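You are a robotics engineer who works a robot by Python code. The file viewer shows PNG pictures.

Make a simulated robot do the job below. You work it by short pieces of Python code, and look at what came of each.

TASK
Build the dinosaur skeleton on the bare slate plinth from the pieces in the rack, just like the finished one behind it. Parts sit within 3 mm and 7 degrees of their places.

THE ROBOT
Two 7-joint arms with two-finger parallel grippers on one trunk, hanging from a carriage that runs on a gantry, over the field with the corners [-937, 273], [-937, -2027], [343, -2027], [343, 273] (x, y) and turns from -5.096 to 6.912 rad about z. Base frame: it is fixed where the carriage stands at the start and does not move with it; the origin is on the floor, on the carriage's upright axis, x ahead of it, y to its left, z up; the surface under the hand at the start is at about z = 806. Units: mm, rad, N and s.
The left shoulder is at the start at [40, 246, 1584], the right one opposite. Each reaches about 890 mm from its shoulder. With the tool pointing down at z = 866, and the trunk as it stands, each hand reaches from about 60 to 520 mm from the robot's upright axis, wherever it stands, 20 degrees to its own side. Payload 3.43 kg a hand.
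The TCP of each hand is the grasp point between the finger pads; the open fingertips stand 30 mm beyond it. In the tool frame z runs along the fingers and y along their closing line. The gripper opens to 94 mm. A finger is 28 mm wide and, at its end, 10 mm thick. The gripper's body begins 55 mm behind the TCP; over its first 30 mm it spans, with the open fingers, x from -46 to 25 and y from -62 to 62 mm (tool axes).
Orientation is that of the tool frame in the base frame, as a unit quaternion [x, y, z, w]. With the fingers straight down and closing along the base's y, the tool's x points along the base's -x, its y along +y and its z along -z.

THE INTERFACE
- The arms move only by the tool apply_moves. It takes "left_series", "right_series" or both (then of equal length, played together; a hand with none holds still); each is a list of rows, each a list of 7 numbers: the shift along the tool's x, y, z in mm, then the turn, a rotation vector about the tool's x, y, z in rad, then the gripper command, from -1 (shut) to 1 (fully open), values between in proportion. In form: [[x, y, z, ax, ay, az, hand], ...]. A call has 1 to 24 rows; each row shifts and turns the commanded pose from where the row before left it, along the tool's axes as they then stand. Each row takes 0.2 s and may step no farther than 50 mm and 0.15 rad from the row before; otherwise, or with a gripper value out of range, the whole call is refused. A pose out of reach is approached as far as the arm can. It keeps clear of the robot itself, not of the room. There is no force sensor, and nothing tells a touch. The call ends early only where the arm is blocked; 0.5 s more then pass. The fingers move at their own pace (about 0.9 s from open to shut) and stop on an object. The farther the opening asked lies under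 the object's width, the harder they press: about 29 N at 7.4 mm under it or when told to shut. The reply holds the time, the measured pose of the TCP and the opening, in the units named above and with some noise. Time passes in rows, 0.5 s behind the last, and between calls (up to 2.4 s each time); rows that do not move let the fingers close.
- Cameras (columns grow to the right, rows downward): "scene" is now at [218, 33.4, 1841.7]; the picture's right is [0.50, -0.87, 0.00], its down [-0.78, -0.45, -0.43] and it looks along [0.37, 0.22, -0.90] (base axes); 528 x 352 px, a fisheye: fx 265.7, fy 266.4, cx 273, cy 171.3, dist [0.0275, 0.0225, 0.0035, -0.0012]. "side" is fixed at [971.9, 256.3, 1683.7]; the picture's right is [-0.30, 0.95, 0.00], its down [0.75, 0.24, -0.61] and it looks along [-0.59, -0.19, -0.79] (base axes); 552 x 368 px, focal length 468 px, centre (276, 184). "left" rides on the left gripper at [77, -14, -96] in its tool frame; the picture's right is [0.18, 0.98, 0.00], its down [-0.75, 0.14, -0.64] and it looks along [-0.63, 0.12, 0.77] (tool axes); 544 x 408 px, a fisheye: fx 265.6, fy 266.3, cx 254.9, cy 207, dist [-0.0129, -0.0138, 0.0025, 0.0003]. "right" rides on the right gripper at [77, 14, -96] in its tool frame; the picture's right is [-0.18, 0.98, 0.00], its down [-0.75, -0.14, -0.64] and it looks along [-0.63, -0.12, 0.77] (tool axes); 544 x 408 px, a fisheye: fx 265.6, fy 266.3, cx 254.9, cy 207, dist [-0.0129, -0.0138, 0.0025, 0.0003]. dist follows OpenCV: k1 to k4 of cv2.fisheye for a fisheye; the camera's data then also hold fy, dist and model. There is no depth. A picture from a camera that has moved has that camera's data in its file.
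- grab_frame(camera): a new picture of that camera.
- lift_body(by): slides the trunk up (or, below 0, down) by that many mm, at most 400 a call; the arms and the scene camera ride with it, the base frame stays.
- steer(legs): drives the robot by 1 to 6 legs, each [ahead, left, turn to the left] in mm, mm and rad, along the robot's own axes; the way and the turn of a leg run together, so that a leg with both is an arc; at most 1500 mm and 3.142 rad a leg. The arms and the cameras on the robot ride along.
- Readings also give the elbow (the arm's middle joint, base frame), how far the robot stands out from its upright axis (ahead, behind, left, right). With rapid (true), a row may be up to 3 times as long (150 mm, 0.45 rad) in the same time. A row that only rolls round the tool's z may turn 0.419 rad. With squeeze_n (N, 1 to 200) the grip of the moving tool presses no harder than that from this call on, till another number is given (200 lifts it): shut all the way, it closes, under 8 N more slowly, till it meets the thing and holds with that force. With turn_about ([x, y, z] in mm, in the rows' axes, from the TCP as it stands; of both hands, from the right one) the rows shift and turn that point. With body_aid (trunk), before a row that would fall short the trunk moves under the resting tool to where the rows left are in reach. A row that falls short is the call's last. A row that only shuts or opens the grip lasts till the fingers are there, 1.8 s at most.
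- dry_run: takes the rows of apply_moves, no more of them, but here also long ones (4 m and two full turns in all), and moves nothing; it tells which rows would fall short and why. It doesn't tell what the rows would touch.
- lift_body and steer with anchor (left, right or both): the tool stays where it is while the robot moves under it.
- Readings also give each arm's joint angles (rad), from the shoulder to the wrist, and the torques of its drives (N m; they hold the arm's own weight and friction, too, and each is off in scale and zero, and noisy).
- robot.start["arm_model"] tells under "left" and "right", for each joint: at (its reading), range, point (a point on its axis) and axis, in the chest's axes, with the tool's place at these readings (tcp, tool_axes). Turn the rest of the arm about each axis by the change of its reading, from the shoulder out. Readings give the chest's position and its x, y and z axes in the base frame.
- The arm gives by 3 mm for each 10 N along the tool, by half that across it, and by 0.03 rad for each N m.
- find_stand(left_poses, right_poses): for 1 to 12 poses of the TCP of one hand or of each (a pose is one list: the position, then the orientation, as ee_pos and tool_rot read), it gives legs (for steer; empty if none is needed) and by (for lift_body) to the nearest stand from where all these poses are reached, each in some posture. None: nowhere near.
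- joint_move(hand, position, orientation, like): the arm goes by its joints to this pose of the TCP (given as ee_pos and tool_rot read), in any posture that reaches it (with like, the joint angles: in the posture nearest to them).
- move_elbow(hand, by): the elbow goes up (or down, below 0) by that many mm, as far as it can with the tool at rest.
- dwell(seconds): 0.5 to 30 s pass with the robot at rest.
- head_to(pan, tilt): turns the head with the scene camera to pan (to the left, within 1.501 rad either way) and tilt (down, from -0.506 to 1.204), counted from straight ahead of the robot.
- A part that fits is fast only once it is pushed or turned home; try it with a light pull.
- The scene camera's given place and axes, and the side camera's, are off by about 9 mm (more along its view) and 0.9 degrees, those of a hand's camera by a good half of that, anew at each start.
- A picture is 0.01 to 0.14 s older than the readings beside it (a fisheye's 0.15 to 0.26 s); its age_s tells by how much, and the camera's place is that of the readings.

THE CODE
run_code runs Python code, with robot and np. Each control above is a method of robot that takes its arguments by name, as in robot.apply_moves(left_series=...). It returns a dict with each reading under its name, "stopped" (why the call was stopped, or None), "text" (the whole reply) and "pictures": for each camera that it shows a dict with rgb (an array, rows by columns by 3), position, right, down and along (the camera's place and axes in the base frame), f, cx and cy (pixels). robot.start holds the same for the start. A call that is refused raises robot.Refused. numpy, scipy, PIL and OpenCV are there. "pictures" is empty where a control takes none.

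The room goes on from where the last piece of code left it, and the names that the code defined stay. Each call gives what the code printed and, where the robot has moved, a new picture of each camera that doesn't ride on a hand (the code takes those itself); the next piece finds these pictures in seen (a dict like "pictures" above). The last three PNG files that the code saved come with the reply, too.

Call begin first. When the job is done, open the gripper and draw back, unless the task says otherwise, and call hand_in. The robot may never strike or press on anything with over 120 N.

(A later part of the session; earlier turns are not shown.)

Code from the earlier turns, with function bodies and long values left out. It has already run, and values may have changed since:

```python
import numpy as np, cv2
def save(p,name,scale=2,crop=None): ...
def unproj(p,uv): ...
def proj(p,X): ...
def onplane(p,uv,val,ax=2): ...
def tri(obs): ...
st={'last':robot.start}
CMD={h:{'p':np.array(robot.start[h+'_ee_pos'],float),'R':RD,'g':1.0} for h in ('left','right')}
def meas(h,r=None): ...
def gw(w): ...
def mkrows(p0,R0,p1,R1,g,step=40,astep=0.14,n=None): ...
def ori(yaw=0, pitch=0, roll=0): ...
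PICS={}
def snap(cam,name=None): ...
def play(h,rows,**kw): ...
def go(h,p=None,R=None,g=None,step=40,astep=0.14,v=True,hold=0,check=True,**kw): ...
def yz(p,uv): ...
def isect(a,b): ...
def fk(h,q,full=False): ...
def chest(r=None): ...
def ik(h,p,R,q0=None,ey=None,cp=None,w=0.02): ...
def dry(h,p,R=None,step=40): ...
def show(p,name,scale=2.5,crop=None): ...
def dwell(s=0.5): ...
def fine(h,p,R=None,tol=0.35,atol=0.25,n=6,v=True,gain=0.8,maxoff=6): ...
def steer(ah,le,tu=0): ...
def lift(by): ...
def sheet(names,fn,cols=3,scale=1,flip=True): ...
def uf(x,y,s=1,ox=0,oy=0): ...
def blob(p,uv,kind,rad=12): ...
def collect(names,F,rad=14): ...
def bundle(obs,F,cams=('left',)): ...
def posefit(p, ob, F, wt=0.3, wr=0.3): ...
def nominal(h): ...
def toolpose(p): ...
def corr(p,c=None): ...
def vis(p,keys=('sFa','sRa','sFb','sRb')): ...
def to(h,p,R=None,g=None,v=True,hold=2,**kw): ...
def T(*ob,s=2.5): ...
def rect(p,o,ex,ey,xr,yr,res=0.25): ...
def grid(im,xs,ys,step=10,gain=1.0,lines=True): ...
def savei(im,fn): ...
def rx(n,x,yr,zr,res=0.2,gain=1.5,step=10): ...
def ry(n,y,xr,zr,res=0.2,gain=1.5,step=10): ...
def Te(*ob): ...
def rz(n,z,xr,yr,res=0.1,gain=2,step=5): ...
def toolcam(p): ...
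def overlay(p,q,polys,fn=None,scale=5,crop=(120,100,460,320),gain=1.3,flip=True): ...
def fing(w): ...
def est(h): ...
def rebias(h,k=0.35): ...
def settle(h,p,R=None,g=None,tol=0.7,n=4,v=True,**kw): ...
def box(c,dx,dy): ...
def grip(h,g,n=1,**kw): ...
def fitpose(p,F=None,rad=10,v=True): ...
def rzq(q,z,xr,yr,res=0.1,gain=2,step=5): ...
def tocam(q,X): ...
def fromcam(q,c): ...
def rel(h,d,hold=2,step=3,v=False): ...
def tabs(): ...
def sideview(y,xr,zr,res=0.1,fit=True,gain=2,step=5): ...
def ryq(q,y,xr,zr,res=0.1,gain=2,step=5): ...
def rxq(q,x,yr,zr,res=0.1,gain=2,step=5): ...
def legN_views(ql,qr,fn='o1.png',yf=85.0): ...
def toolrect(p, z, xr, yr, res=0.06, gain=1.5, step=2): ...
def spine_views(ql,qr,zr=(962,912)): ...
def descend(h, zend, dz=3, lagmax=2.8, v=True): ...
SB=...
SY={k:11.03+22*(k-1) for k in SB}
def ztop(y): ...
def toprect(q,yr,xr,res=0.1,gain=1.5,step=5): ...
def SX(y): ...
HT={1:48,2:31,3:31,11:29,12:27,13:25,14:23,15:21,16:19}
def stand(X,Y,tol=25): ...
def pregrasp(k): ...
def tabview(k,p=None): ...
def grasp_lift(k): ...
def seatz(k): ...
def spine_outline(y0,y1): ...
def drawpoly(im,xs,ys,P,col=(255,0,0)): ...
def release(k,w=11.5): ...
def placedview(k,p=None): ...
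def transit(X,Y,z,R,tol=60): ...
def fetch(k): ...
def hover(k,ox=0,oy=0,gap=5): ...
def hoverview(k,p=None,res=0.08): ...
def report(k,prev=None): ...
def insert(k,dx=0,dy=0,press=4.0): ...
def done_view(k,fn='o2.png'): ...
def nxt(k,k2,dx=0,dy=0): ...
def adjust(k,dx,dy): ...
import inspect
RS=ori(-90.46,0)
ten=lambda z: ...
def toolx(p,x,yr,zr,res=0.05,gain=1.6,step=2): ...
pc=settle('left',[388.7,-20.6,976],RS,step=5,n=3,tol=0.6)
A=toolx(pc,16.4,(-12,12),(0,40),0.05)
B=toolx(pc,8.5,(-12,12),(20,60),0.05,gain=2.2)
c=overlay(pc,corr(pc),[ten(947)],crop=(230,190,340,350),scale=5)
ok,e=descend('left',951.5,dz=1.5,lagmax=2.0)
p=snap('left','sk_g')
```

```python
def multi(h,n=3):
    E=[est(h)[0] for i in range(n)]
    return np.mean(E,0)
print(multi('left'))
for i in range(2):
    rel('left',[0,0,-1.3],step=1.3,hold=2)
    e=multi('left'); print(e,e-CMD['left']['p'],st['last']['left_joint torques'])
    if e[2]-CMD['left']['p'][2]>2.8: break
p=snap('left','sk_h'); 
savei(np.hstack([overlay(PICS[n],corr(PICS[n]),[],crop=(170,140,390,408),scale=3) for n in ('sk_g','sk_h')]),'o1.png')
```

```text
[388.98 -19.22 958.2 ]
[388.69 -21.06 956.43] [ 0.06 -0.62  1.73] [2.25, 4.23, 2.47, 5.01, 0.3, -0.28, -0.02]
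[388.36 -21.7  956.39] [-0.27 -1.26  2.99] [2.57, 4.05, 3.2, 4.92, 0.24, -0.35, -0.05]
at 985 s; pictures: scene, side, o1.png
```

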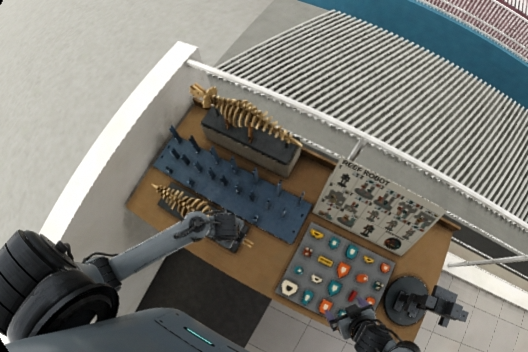

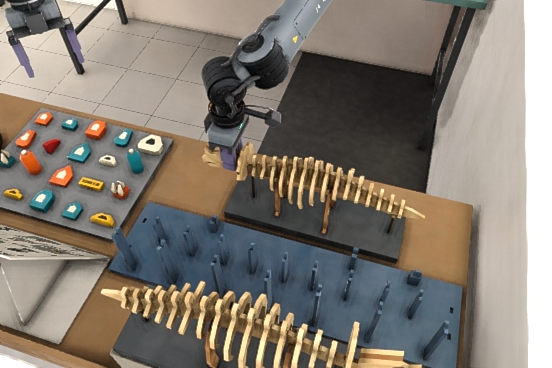

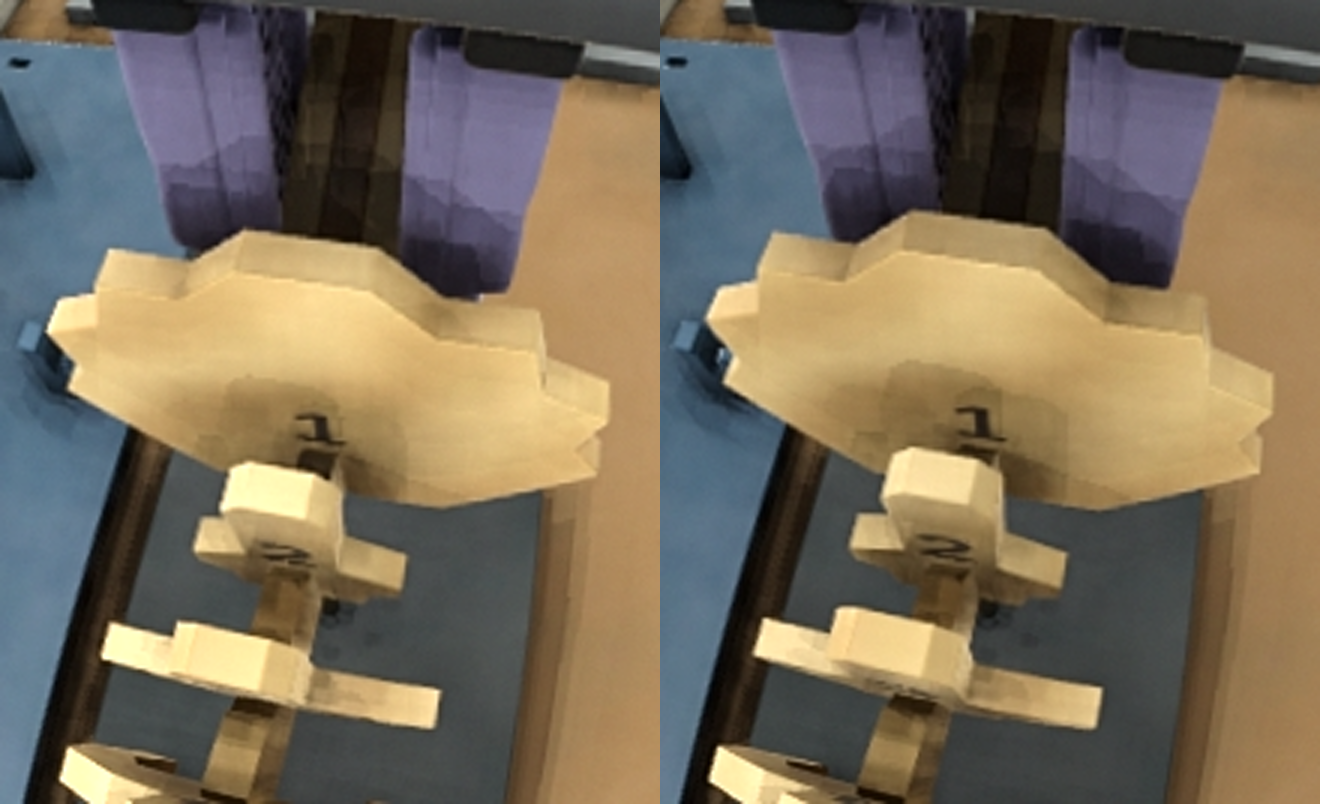

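```python
S0=seen['side']
ims=[S0['rgb']]
for i in range(4):
    rel('left',[0,0,1.2],step=1.2,hold=2)
    e,Re,p=est('left'); print(e,e-CMD['left']['p'],st['last']['left_joint torques'])
    ims.append(snap('side')['rgb'])
ims=[cv2.resize(im[130:260,190:440],None,fx=3,fy=3,interpolation=cv2.INTER_CUBIC) for im in ims]
savei(np.vstack([np.hstack(ims[:2]),np.hstack([ims[2],ims[4]])]),'o1.png')
```

```text
[388.41 -21.3  956.88] [-0.22 -0.85  2.28] [2.33, 4.02, 2.99, 5.49, 0.1, -0.19, -0.03]
[389.13 -20.44 957.72] [0.5  0.01 1.92] [2.34, 3.68, 2.12, 5.71, 0.22, -0.2, -0.09]
[389.14 -20.47 958.06] [ 0.52 -0.03  1.06] [2.19, 2.65, 2.3, 6.36, -0.04, 0.07, -0.07]
[388.45 -20.51 958.26] [-0.18 -0.07  0.06] [3.87, 2.26, 2.22, 6.84, -0.03, -0.14, 0.01]
at 989 s; pictures: scene, side, o1.png
```

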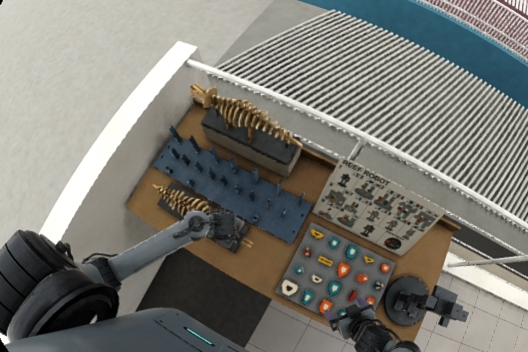

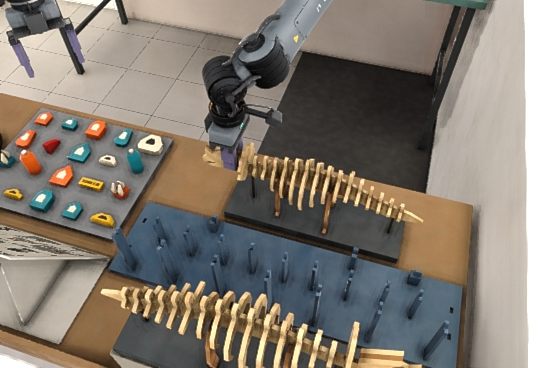

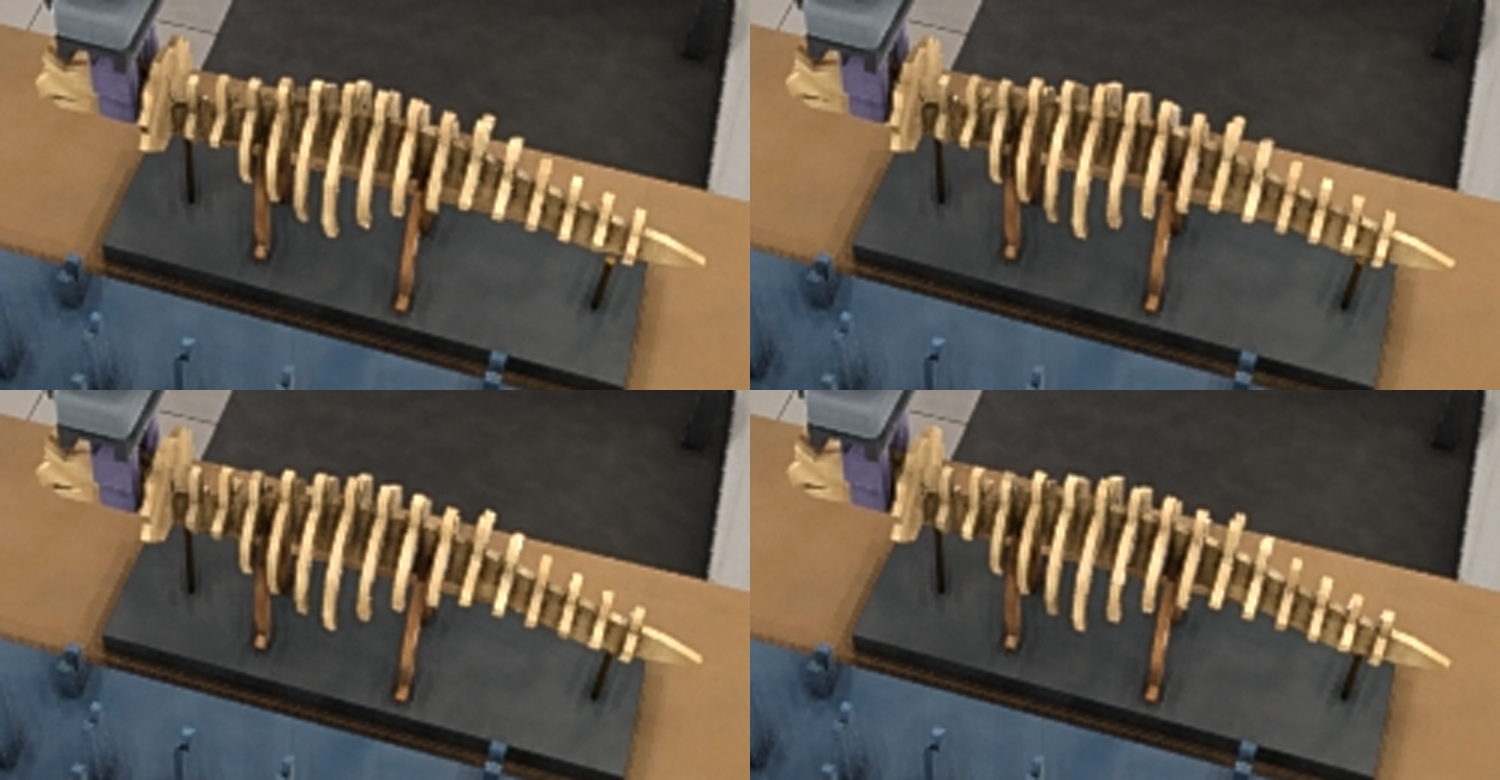

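```python
p0=snap('left','sk_i')
grip('left',gw(38))
p1=snap('left','sk_j')
rel('left',[0,0,15],step=4,hold=0); rel('left',[0,0,55],step=10,hold=2)
p2=snap('left','sk_k')
savei(np.hstack([overlay(x,corr(x),[],crop=(190,130,370,380),scale=3) for x in (p0,p1,p2)]),'o1.png')
print(est('left')[0])
```

```text
left width 38.0 [388.3 -20.1 958.2]
[ 387.79  -20.51 1027.32]
at 993 s; pictures: scene, side, o1.png
```

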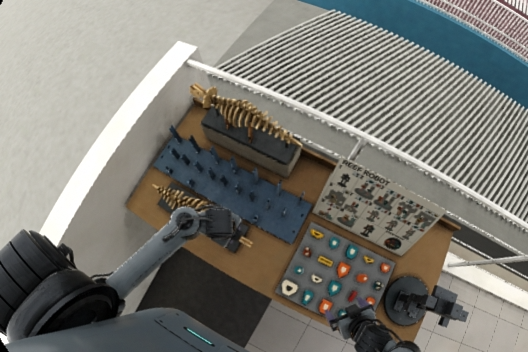

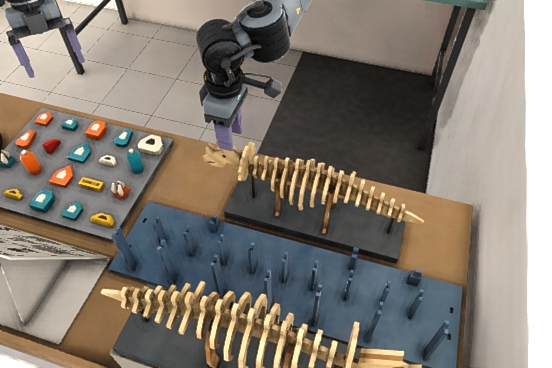

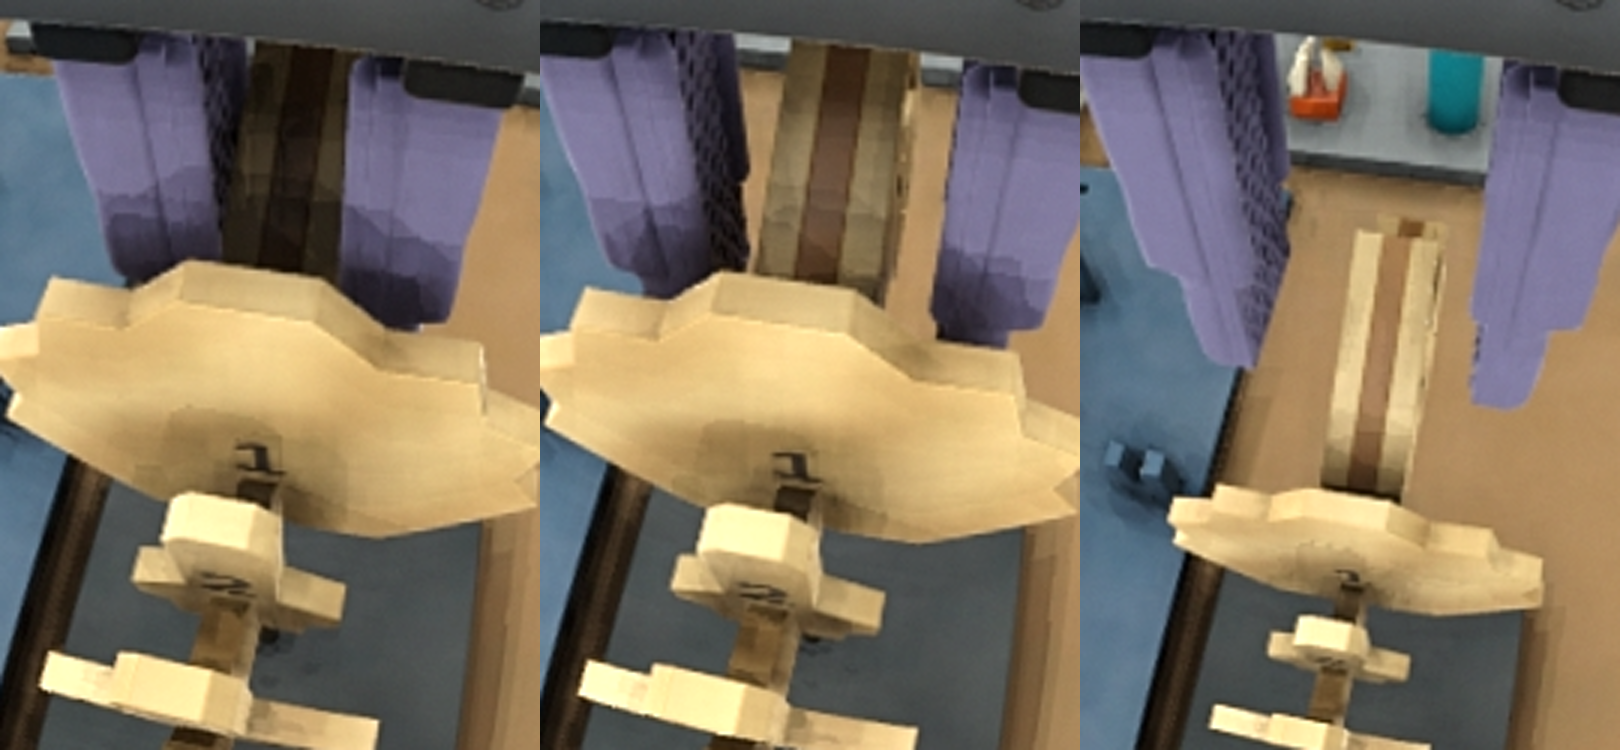

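```python
for n,p in PICS.items():
    if 'cp' in p and not n.startswith('sk_'):
        print(n,p.get('cam'),np.round(p['cp']),np.round(np.array(p['position'])),np.round(p['along'],2))
print(SY); print(SB); print(HT)
```

```text
a1 right [ 400.  100. 1050.] [ 359.   52. 1208.] [ 0.63 -0.12 -0.77]
b1 left [ 420.  330. 1040.] [ 344.  316. 1137.] [ 0.63  0.12 -0.77]
b2 left [ 420.  300. 1040.] [ 343.  286. 1135.] [ 0.63  0.12 -0.77]
b3 left [ 419.  299. 1039.] [ 343.  286. 1136.] [ 0.63  0.12 -0.77]
c0 left [ 420.  200. 1000.] [ 343.  188. 1097.] [ 0.63  0.12 -0.77]
c1 left [440. 150. 980.] [ 401.  137. 1097.] [ 0.33  0.12 -0.94]
c2 left [ 400.  230. 1000.] [ 355.  167. 1097.] [ 0.37  0.53 -0.76]
c3 left [400. 230. 980.] [ 416.  154. 1076.] [-0.12  0.63 -0.77]
c4 left [400. 130. 990.] [ 413.   30. 1064.] [-0.11  0.81 -0.58]
c5 left [ 400.  150. 1000.] [ 308.  136. 1082.] [ 0.75  0.12 -0.64]
c6 left [ 400.  100. 1000.] [ 335.  145. 1095.] [ 0.53 -0.36 -0.77]
c7 left [400. 130. 980.] [ 386.  206. 1076.] [ 0.12 -0.63 -0.77]
c8 left [400. 230. 990.] [ 387.  329. 1064.] [ 0.11 -0.81 -0.58]
c9 left [380. 250. 970.] [ 281.  237. 1045.] [ 0.81  0.12 -0.58]
d0 left [440. 400. 945.] [321. 386. 971.] [ 0.98  0.12 -0.18]
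d1 left [440. 300. 945.] [320. 288. 970.] [ 0.98  0.12 -0.18]
d2 left [440. 200. 945.] [320. 188. 970.] [ 0.98  0.12 -0.18]
d3 left [440. 100. 945.] [320.  87. 970.] [ 0.98  0.12 -0.18]
d4 left [440.   0. 945.] [321. -11. 972.] [ 0.98  0.12 -0.18]
e0 left [ 600.   60. 1090.] [ 476.   46. 1095.] [ 0.99  0.12 -0.01]
e1 left [ 600.  190. 1090.] [ 478.  176. 1094.] [ 0.99  0.12 -0.02]
e2 left [ 600.  320. 1090.] [ 479.  305. 1096.] [ 0.99  0.12 -0.02]
f0 left [ 560.  380. 1040.] [ 537.  271. 1094.] [ 0.19  0.88 -0.43]
r0 right [ 430.   20. 1020.] [ 353.   33. 1118.] [ 0.63 -0.12 -0.77]
r2 right [400.  30. 990.] [ 336.  -17. 1088.] [ 0.53  0.36 -0.77]
r3 right [400.  20. 980.] [ 386.  -59. 1078.] [ 0.12  0.63 -0.77]
r4 right [400. -20. 980.] [ 388. -133. 1037.] [ 0.12  0.9  -0.43]
r5 right [380.   0. 960.] [311. -98. 998.] [ 0.58  0.77 -0.27]
r6 right [400.  20. 990.] [ 304.   -1. 1065.] [ 0.8   0.17 -0.58]
r7 right [420.  60. 980.] [ 360.  108. 1078.] [ 0.49 -0.41 -0.77]
r8 right [ 400. -100. 1000.] [ 423. -205. 1066.] [-0.18  0.84 -0.5 ]
g0 left [ 400.  330. 1000.] [ 415.  225. 1065.] [-0.12  0.85 -0.5 ]
h0 left [ 520. -100. 1010.] [ 450.  -39. 1094.] [ 0.58 -0.5  -0.65]
h1 left [ 500. -150.  990.] [ 402. -137. 1064.] [ 0.81 -0.1  -0.58]
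h2 left [ 500. -235.  990.] [ 406. -264. 1063.] [ 0.78  0.26 -0.58]
h3 left [ 500. -192.  990.] [ 410. -206. 1072.] [ 0.75  0.12 -0.65]
legW_grasp left [ 552. -192.  922.] [ 476. -207. 1019.] [ 0.63  0.12 -0.77]
legW_up left [ 552. -192. 1020.] [ 474. -208. 1116.] [ 0.63  0.12 -0.77]
i0 right [355.  69. 965.] [317. -51. 979.] [ 0.32  0.94 -0.09]
j0 left [ 552.  401. 1041.] [ 564.  312. 1126.] [-0.11  0.73 -0.67]
legN_grasp left [553. 471. 879.] [568. 382. 964.] [-0.12  0.73 -0.67]
legN_up left [ 553.  462. 1040.] [ 568.  373. 1123.] [-0.12  0.73 -0.67]
sp_grasp left [489. 129. 903.] [475. 206. 998.] [ 0.12 -0.63 -0.77]
sp_up left [ 488.  129. 1035.] [ 472.  205. 1132.] [ 0.12 -0.63 -0.77]
k0 left [ 392.  165. 1020.] [ 406.   89. 1116.] [-0.12  0.63 -0.77]
k1 left [ 391.  300. 1000.] [ 404.  224. 1097.] [-0.12  0.63 -0.77]
k2 left [ 400.  230. 1030.] [ 323.  216. 1126.] [ 0.64  0.11 -0.76]
k3 left [ 380.  330. 1001.] [ 287.  315. 1082.] [ 0.75  0.12 -0.65]
k4 left [ 381.  200. 1020.] [ 282.  184. 1093.] [ 0.81  0.12 -0.58]
k5 left [ 380.   90. 1010.] [ 280.   77. 1083.] [ 0.81  0.12 -0.58]
k6 left [ 391.   40. 1010.] [ 376.  118. 1105.] [ 0.12 -0.63 -0.77]
k7 left [ 391.  180. 1020.] [ 377.  256. 1116.] [ 0.12 -0.63 -0.77]
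sk0 left [488. 398. 945.] [ 501.  320. 1040.] [-0.12  0.63 -0.77]
sk1 left [488. 398. 870.] [501. 320. 965.] [-0.12  0.64 -0.76]
{1: 11.03, 2: 33.03, 3: 55.03, 4: 77.03, 5: 99.03, 6: 121.03, 7: 143.03, 8: 165.03, 9: 187.03, 10: 209.03, 11: 231.03, 12: 253.03, 13: 275.03, 14: 297.03, 15: 319.03, 16: 341.03}
{1: np.float64(920.7), 2: np.float64(923.5), 3: np.float64(930.5), 4: np.float64(939.8), 5: np.float64(948.3), 6: np.float64(952.2), 7: np.float64(955.7), 8: np.float64(955.5), 9: np.float64(954.3), 10: np.float64(948.8), 11: np.float64(942.0), 12: np.float64(932.3), 13: np.float64(923.0), 14: np.float64(914.7), 15: np.float64(906.7), 16: np.float64(899.8)}
{1: 52, 2: 31, 3: 31, 11: 29, 12: 27, 13: 25, 14: 23, 15: 21, 16: 19, 4: 23, 5: 23, 6: 23, 7: 23, 8: 23, 9: 23, 10: 23}
at 993 s; pictures: none, as the robot has not moved
```

```python
to('left',[388,-20,1070],RS,step=25,v=False,hold=0)
to('left',[440,-10,1080],ori(0,0),g=1,step=25,v=False)
print(st['last']['stands out'])
stand(-90,-220,tol=10)
RV=ori(0,45)
to('left',[300,-10,1040],RV,step=25,v=False); rebias('left',0.5)
p=settle('left',[300,-10,965],RV,step=20,n=2); PICS['v0']=p
show(p,'o1.png',2.5)
```

```text
[339.0, 129.0, 309.0, 616.0]
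chest [ -89.7 -220.6 1615.4] [1. 0. 0.] [-92.6, -219.6, -0.005]
left settled 1 [301.2  -10.26 963.14] err [ 1.2  -0.26 -1.86] [ 0.16 -0.23  0.1 ] w 93.8 t 1003.5
at 1004 s; pictures: scene, side, o1.png
```

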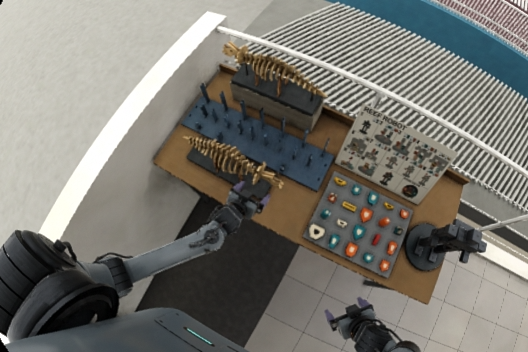

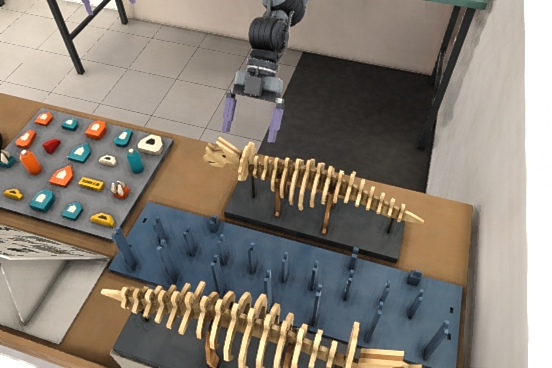

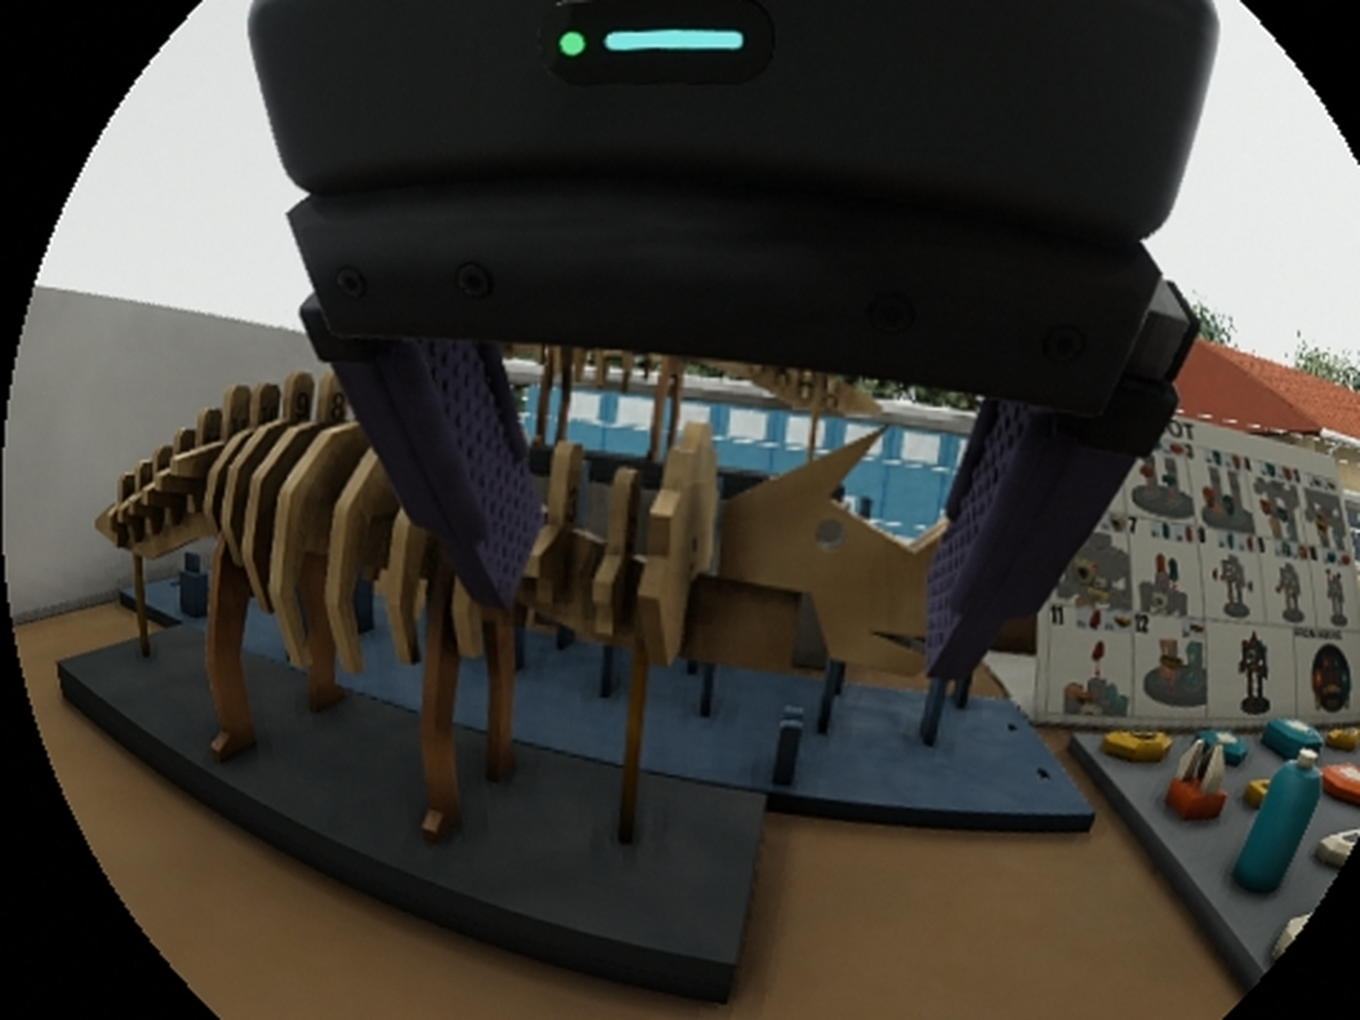

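```python
p=settle('left',[305,-10,925],RV,step=15,n=2); PICS['v1']=p
print(p['position'])
a=rx('v1',380,(-100,70),(1010,880),res=0.15,gain=2.2,step=10)
savei(a,'o1.png')
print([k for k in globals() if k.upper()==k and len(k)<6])
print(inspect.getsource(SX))
for n in ('e2',):
    show(PICS[n],'o2.png',2.5)
```

```text
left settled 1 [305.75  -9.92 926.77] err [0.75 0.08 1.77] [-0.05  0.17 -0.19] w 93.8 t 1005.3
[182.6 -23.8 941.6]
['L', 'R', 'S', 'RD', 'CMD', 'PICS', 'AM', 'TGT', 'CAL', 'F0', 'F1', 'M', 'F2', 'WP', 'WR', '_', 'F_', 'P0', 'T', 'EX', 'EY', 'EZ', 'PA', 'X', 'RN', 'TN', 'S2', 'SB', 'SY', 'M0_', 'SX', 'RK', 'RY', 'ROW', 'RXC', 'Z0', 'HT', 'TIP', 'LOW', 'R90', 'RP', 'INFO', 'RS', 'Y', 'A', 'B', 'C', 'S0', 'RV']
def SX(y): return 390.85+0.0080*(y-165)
at 1005 s; pictures: scene, side, o1.png, o2.png
```

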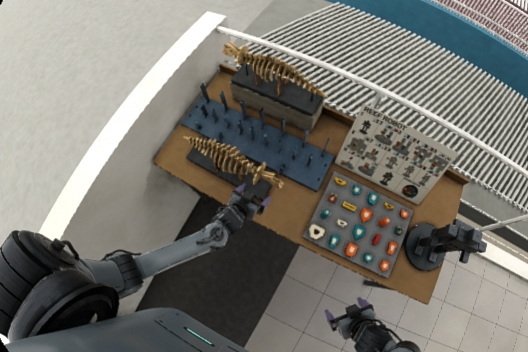

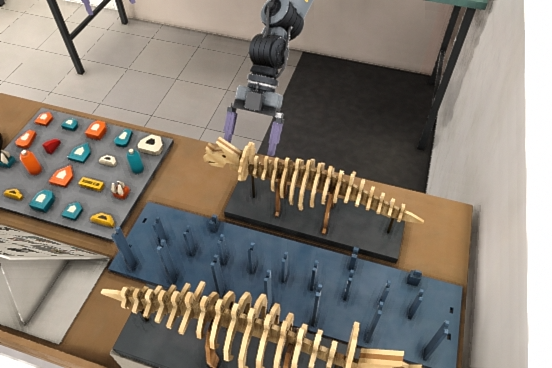

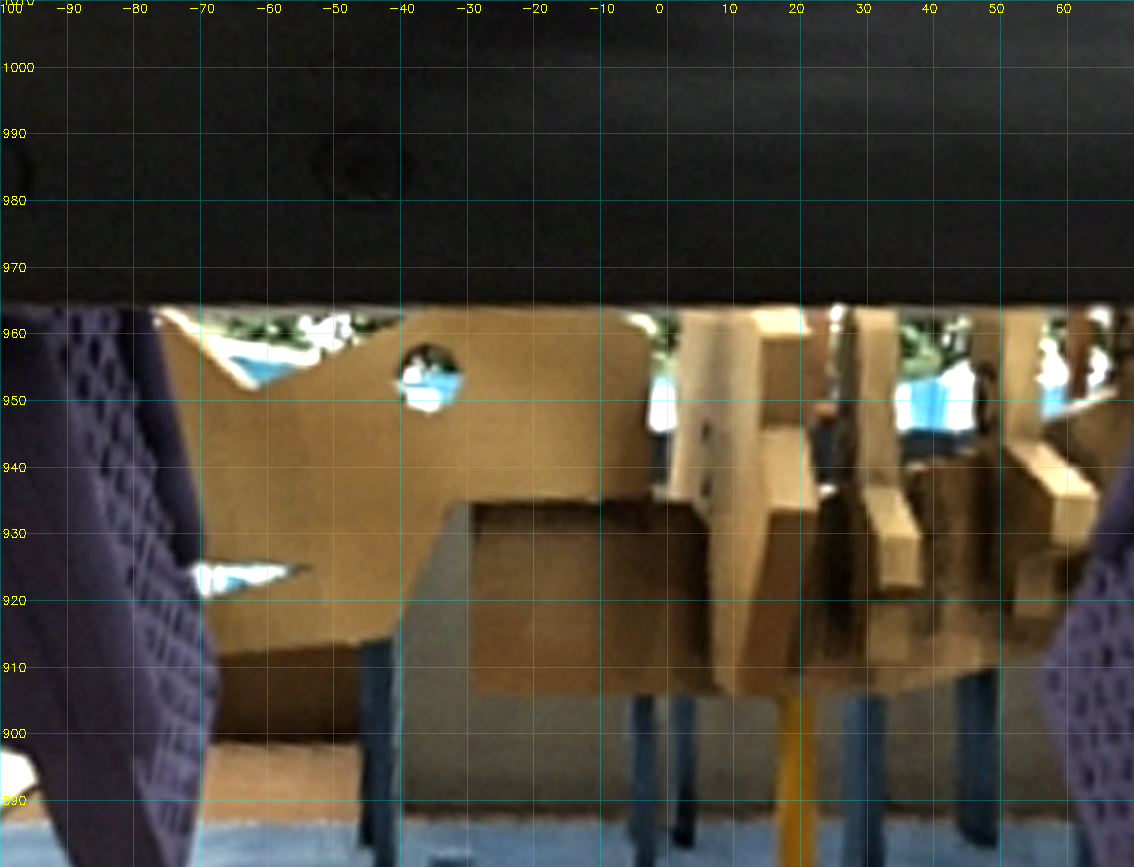

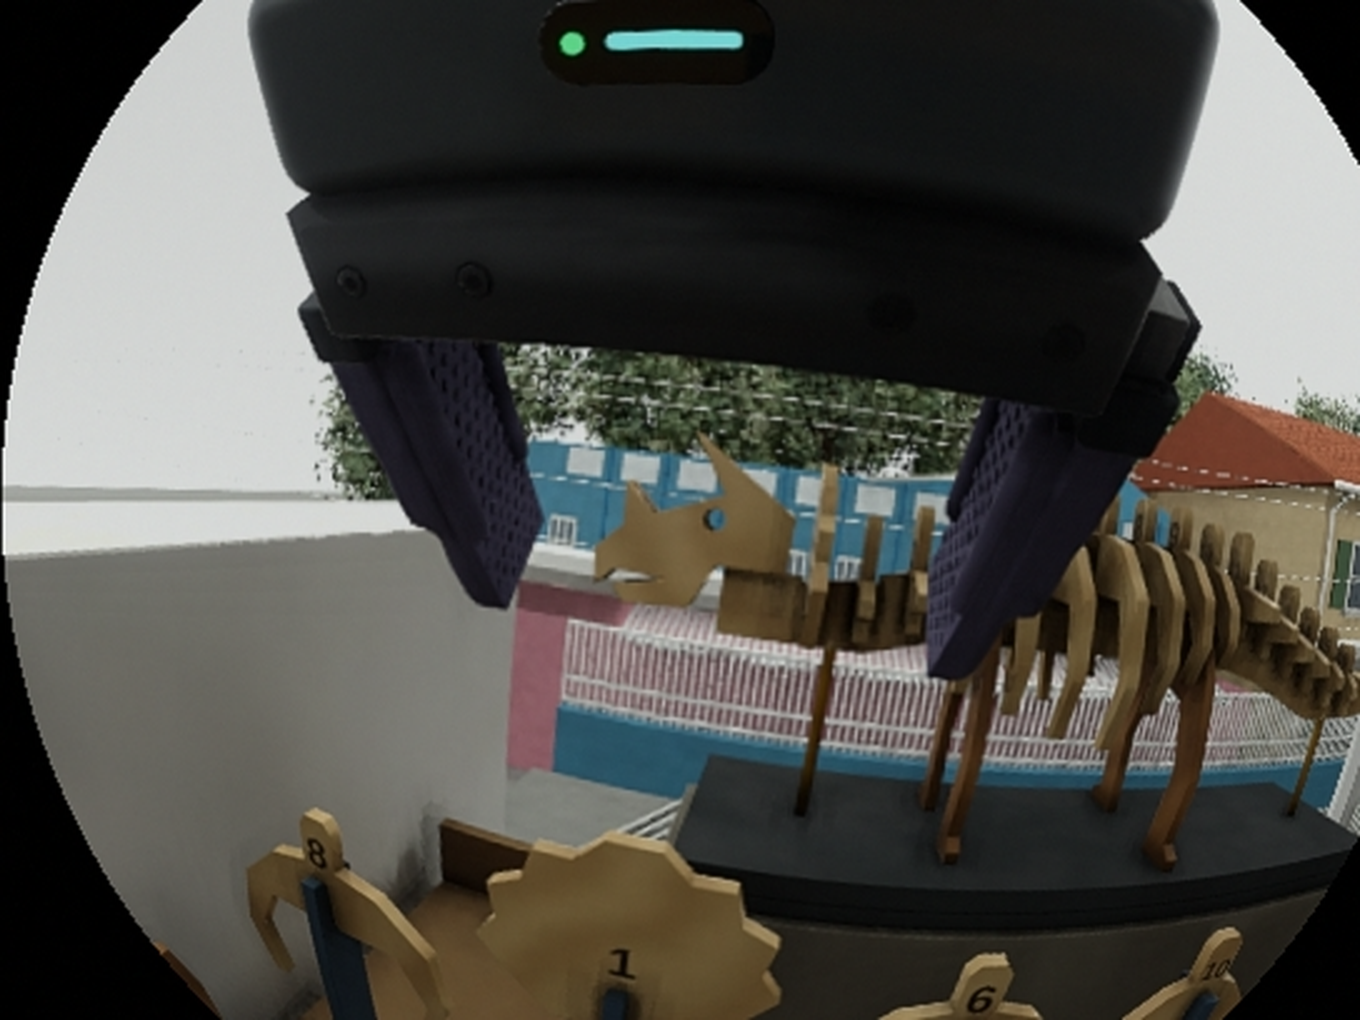

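```python
to('left',[290,-10,985],RV,step=20,v=False)
for y in (55,120):
    p=settle('left',[290,y,985 if y>60 else 975],RV,step=25,n=1); PICS['v%d'%y]=p
stand(-90,0,tol=10)
to('left',[290,340,950],RV,step=25,v=False)
for y,z in ((340,935),(275,955),(200,985)):
    p=settle('left',[290,y,z],RV,step=25,n=1); PICS['v%d'%y]=p
ims=[]
for n,yr in (('v55',(-30,100)),('v120',(40,170)),('v200',(120,250)),('v275',(195,325)),('v340',(260,400))):
    print(n,PICS[n]['position'])
savei(np.hstack([rx('v55',389.8,(-25,105),(1010,860),res=0.17,gain=2.2),rx('v120',390.4,(40,170),(1010,860),res=0.17,gain=2.2)]),'o1.png')
savei(np.hstack([rx('v200',391,(120,250),(1010,860),res=0.17,gain=2.2),rx('v275',391.6,(195,325),(1010,860),res=0.17,gain=2.2)]),'o2.png')
savei(rx('v340',392.1,(255,400),(980,820),res=0.17,gain=2.2),'o3.png')
```

```text
left settled 0 [290.27  57.85 974.01] err [ 0.27  2.85 -0.99] [-0.18  0.04 -0.25] w 93.8 t 1007.8
left settled 0 [290.39 119.25 984.29] err [ 0.39 -0.75 -0.71] [-0.09  0.14 -0.18] w 93.8 t 1009.0
chest [ -90.    -2.8 1616.5] [ 1. -0.  0.] [-90.1, -4.6, 0.005]
left settled 0 [288.01 337.73 934.16] err [-1.99 -2.27 -0.84] [-0.04  0.09  0.11] w 93.8 t 1013.7
left settled 0 [290.32 275.13 955.44] err [0.32 0.13 0.44] [-0.02  0.13  0.14] w 93.8 t 1014.7
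left settled 0 [289.92 201.21 985.82] err [-0.08  1.21  0.82] [-0.01  0.08  0.13] w 93.8 t 1016.0
v55 [167.6  44.  987.6]
v120 [167.8 105.9 997.7]
v200 [167.3 187.  999.2]
v275 [168.1 260.7 968.7]
v340 [165.5 323.3 947.9]
at 1016 s; pictures: scene, side, o1.png, o2.png, o3.png
```

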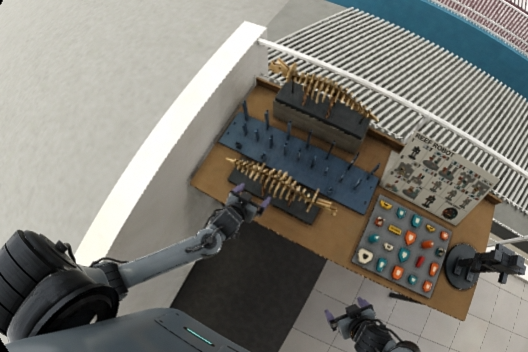

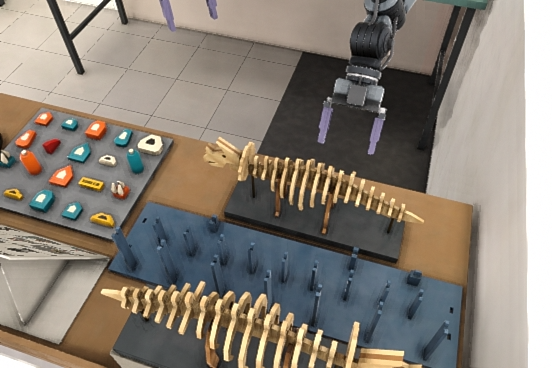

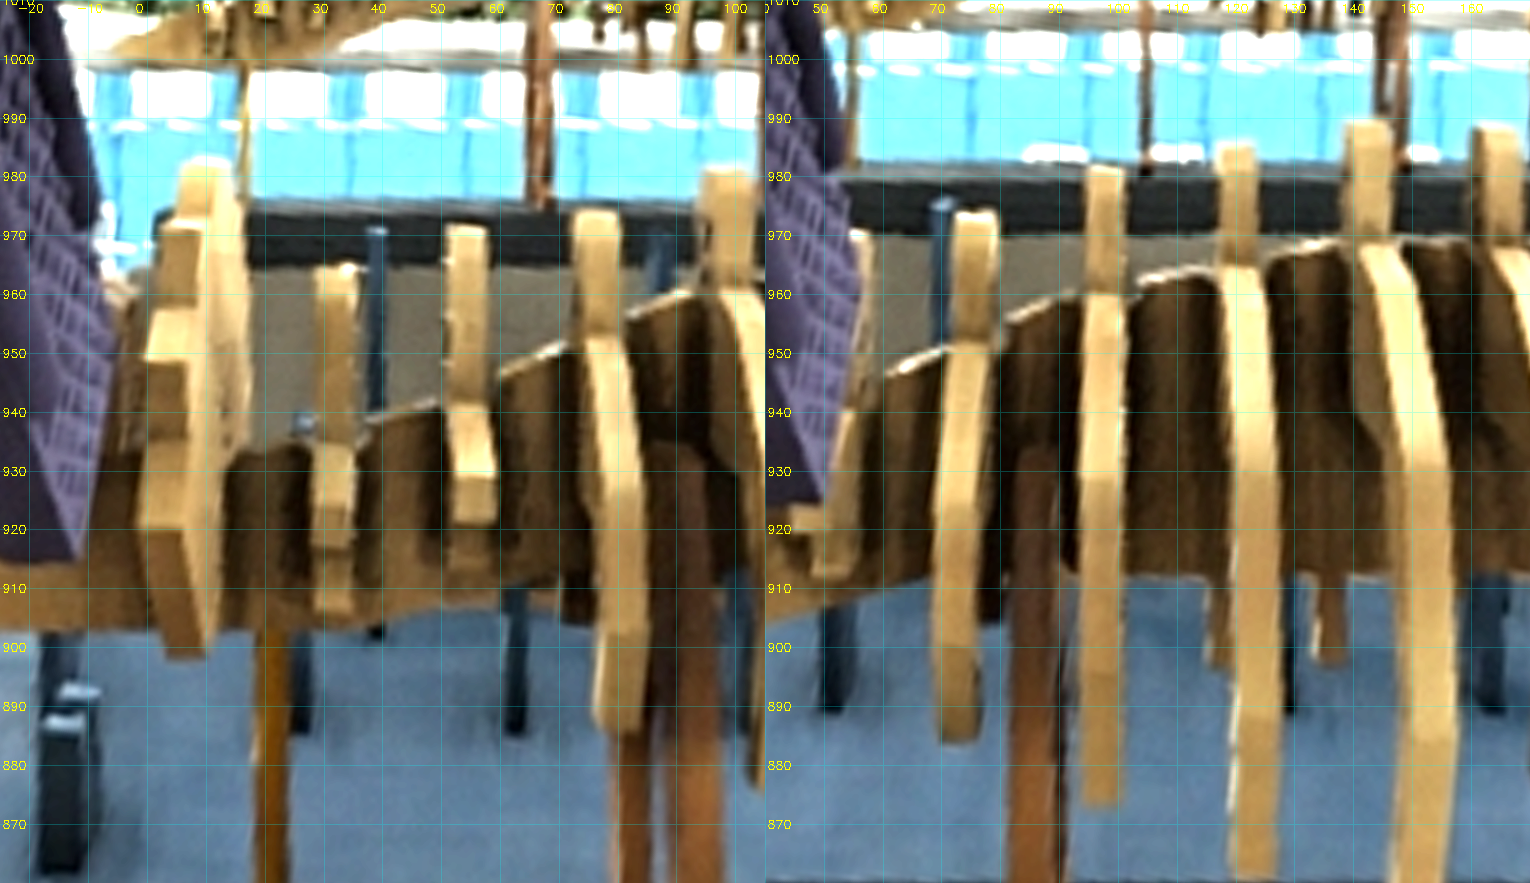

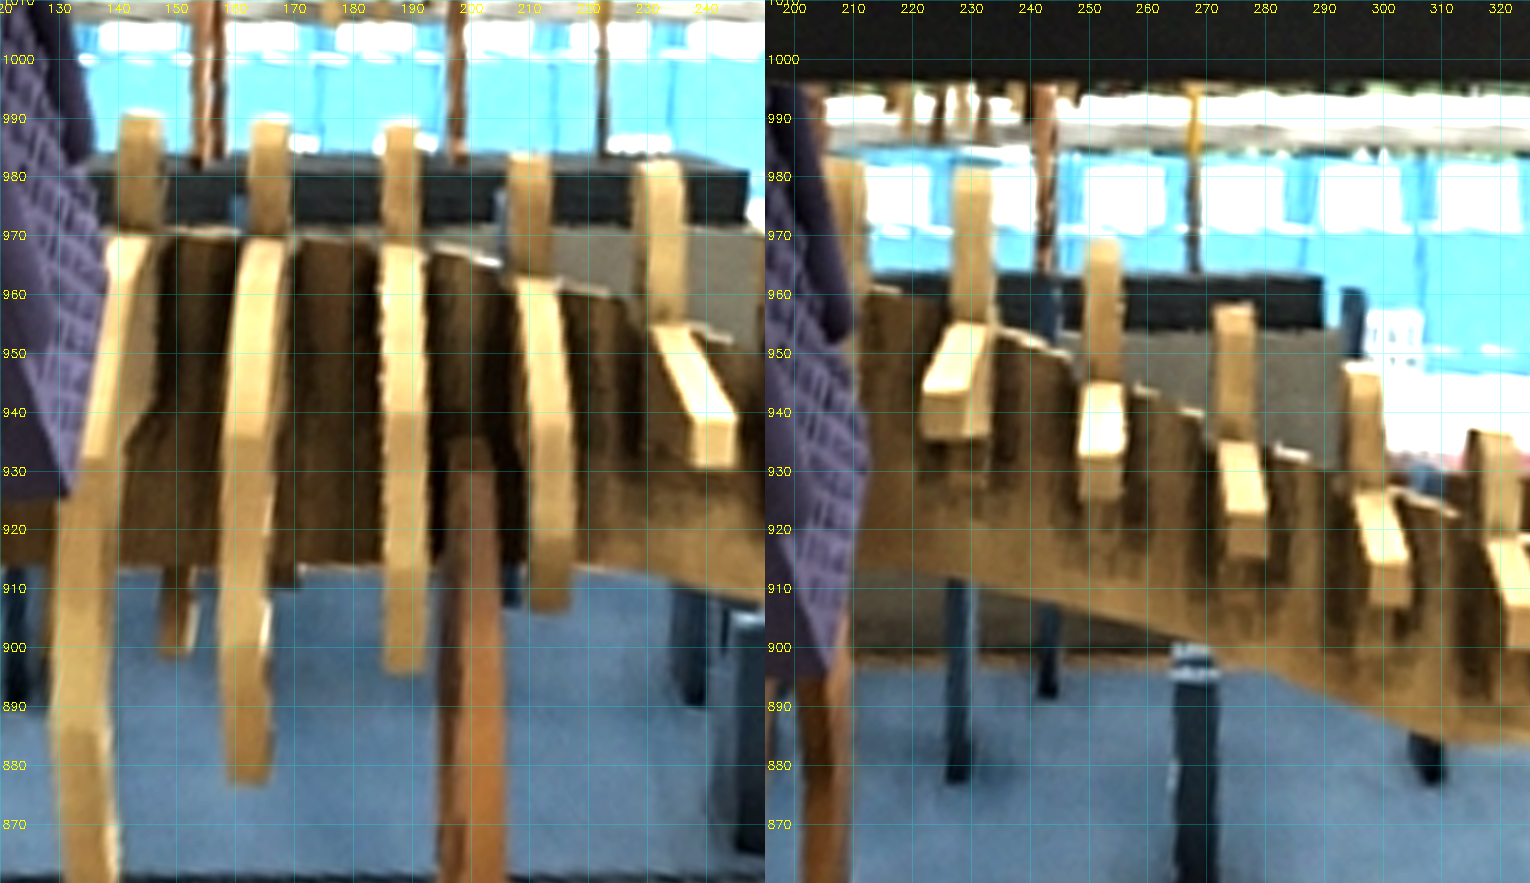

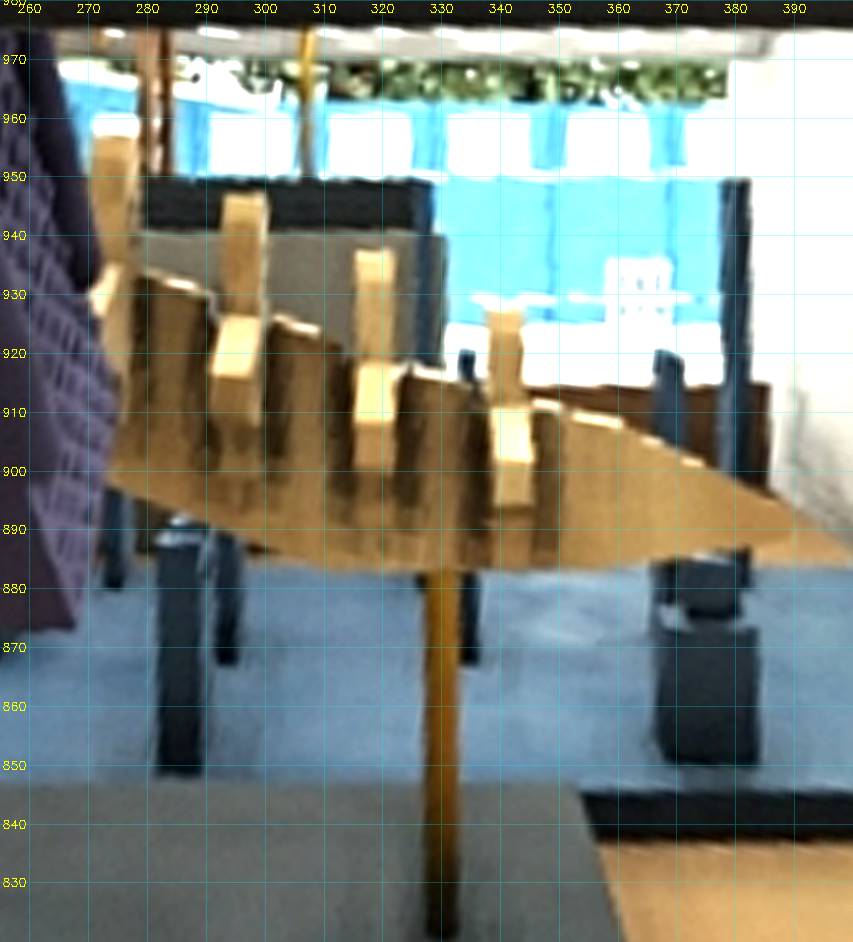

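```python
xm=760
ims=[rx(n,xm,(440,-40),(1140,940),res=0.33,gain=2.0) for n in ('e2','e1','e0')]
savei(ims[0],'o1.png'); savei(ims[1],'o2.png'); savei(ims[2],'o3.png')
```

```text
at 1016 s; pictures: o1.png, o2.png, o3.png
```

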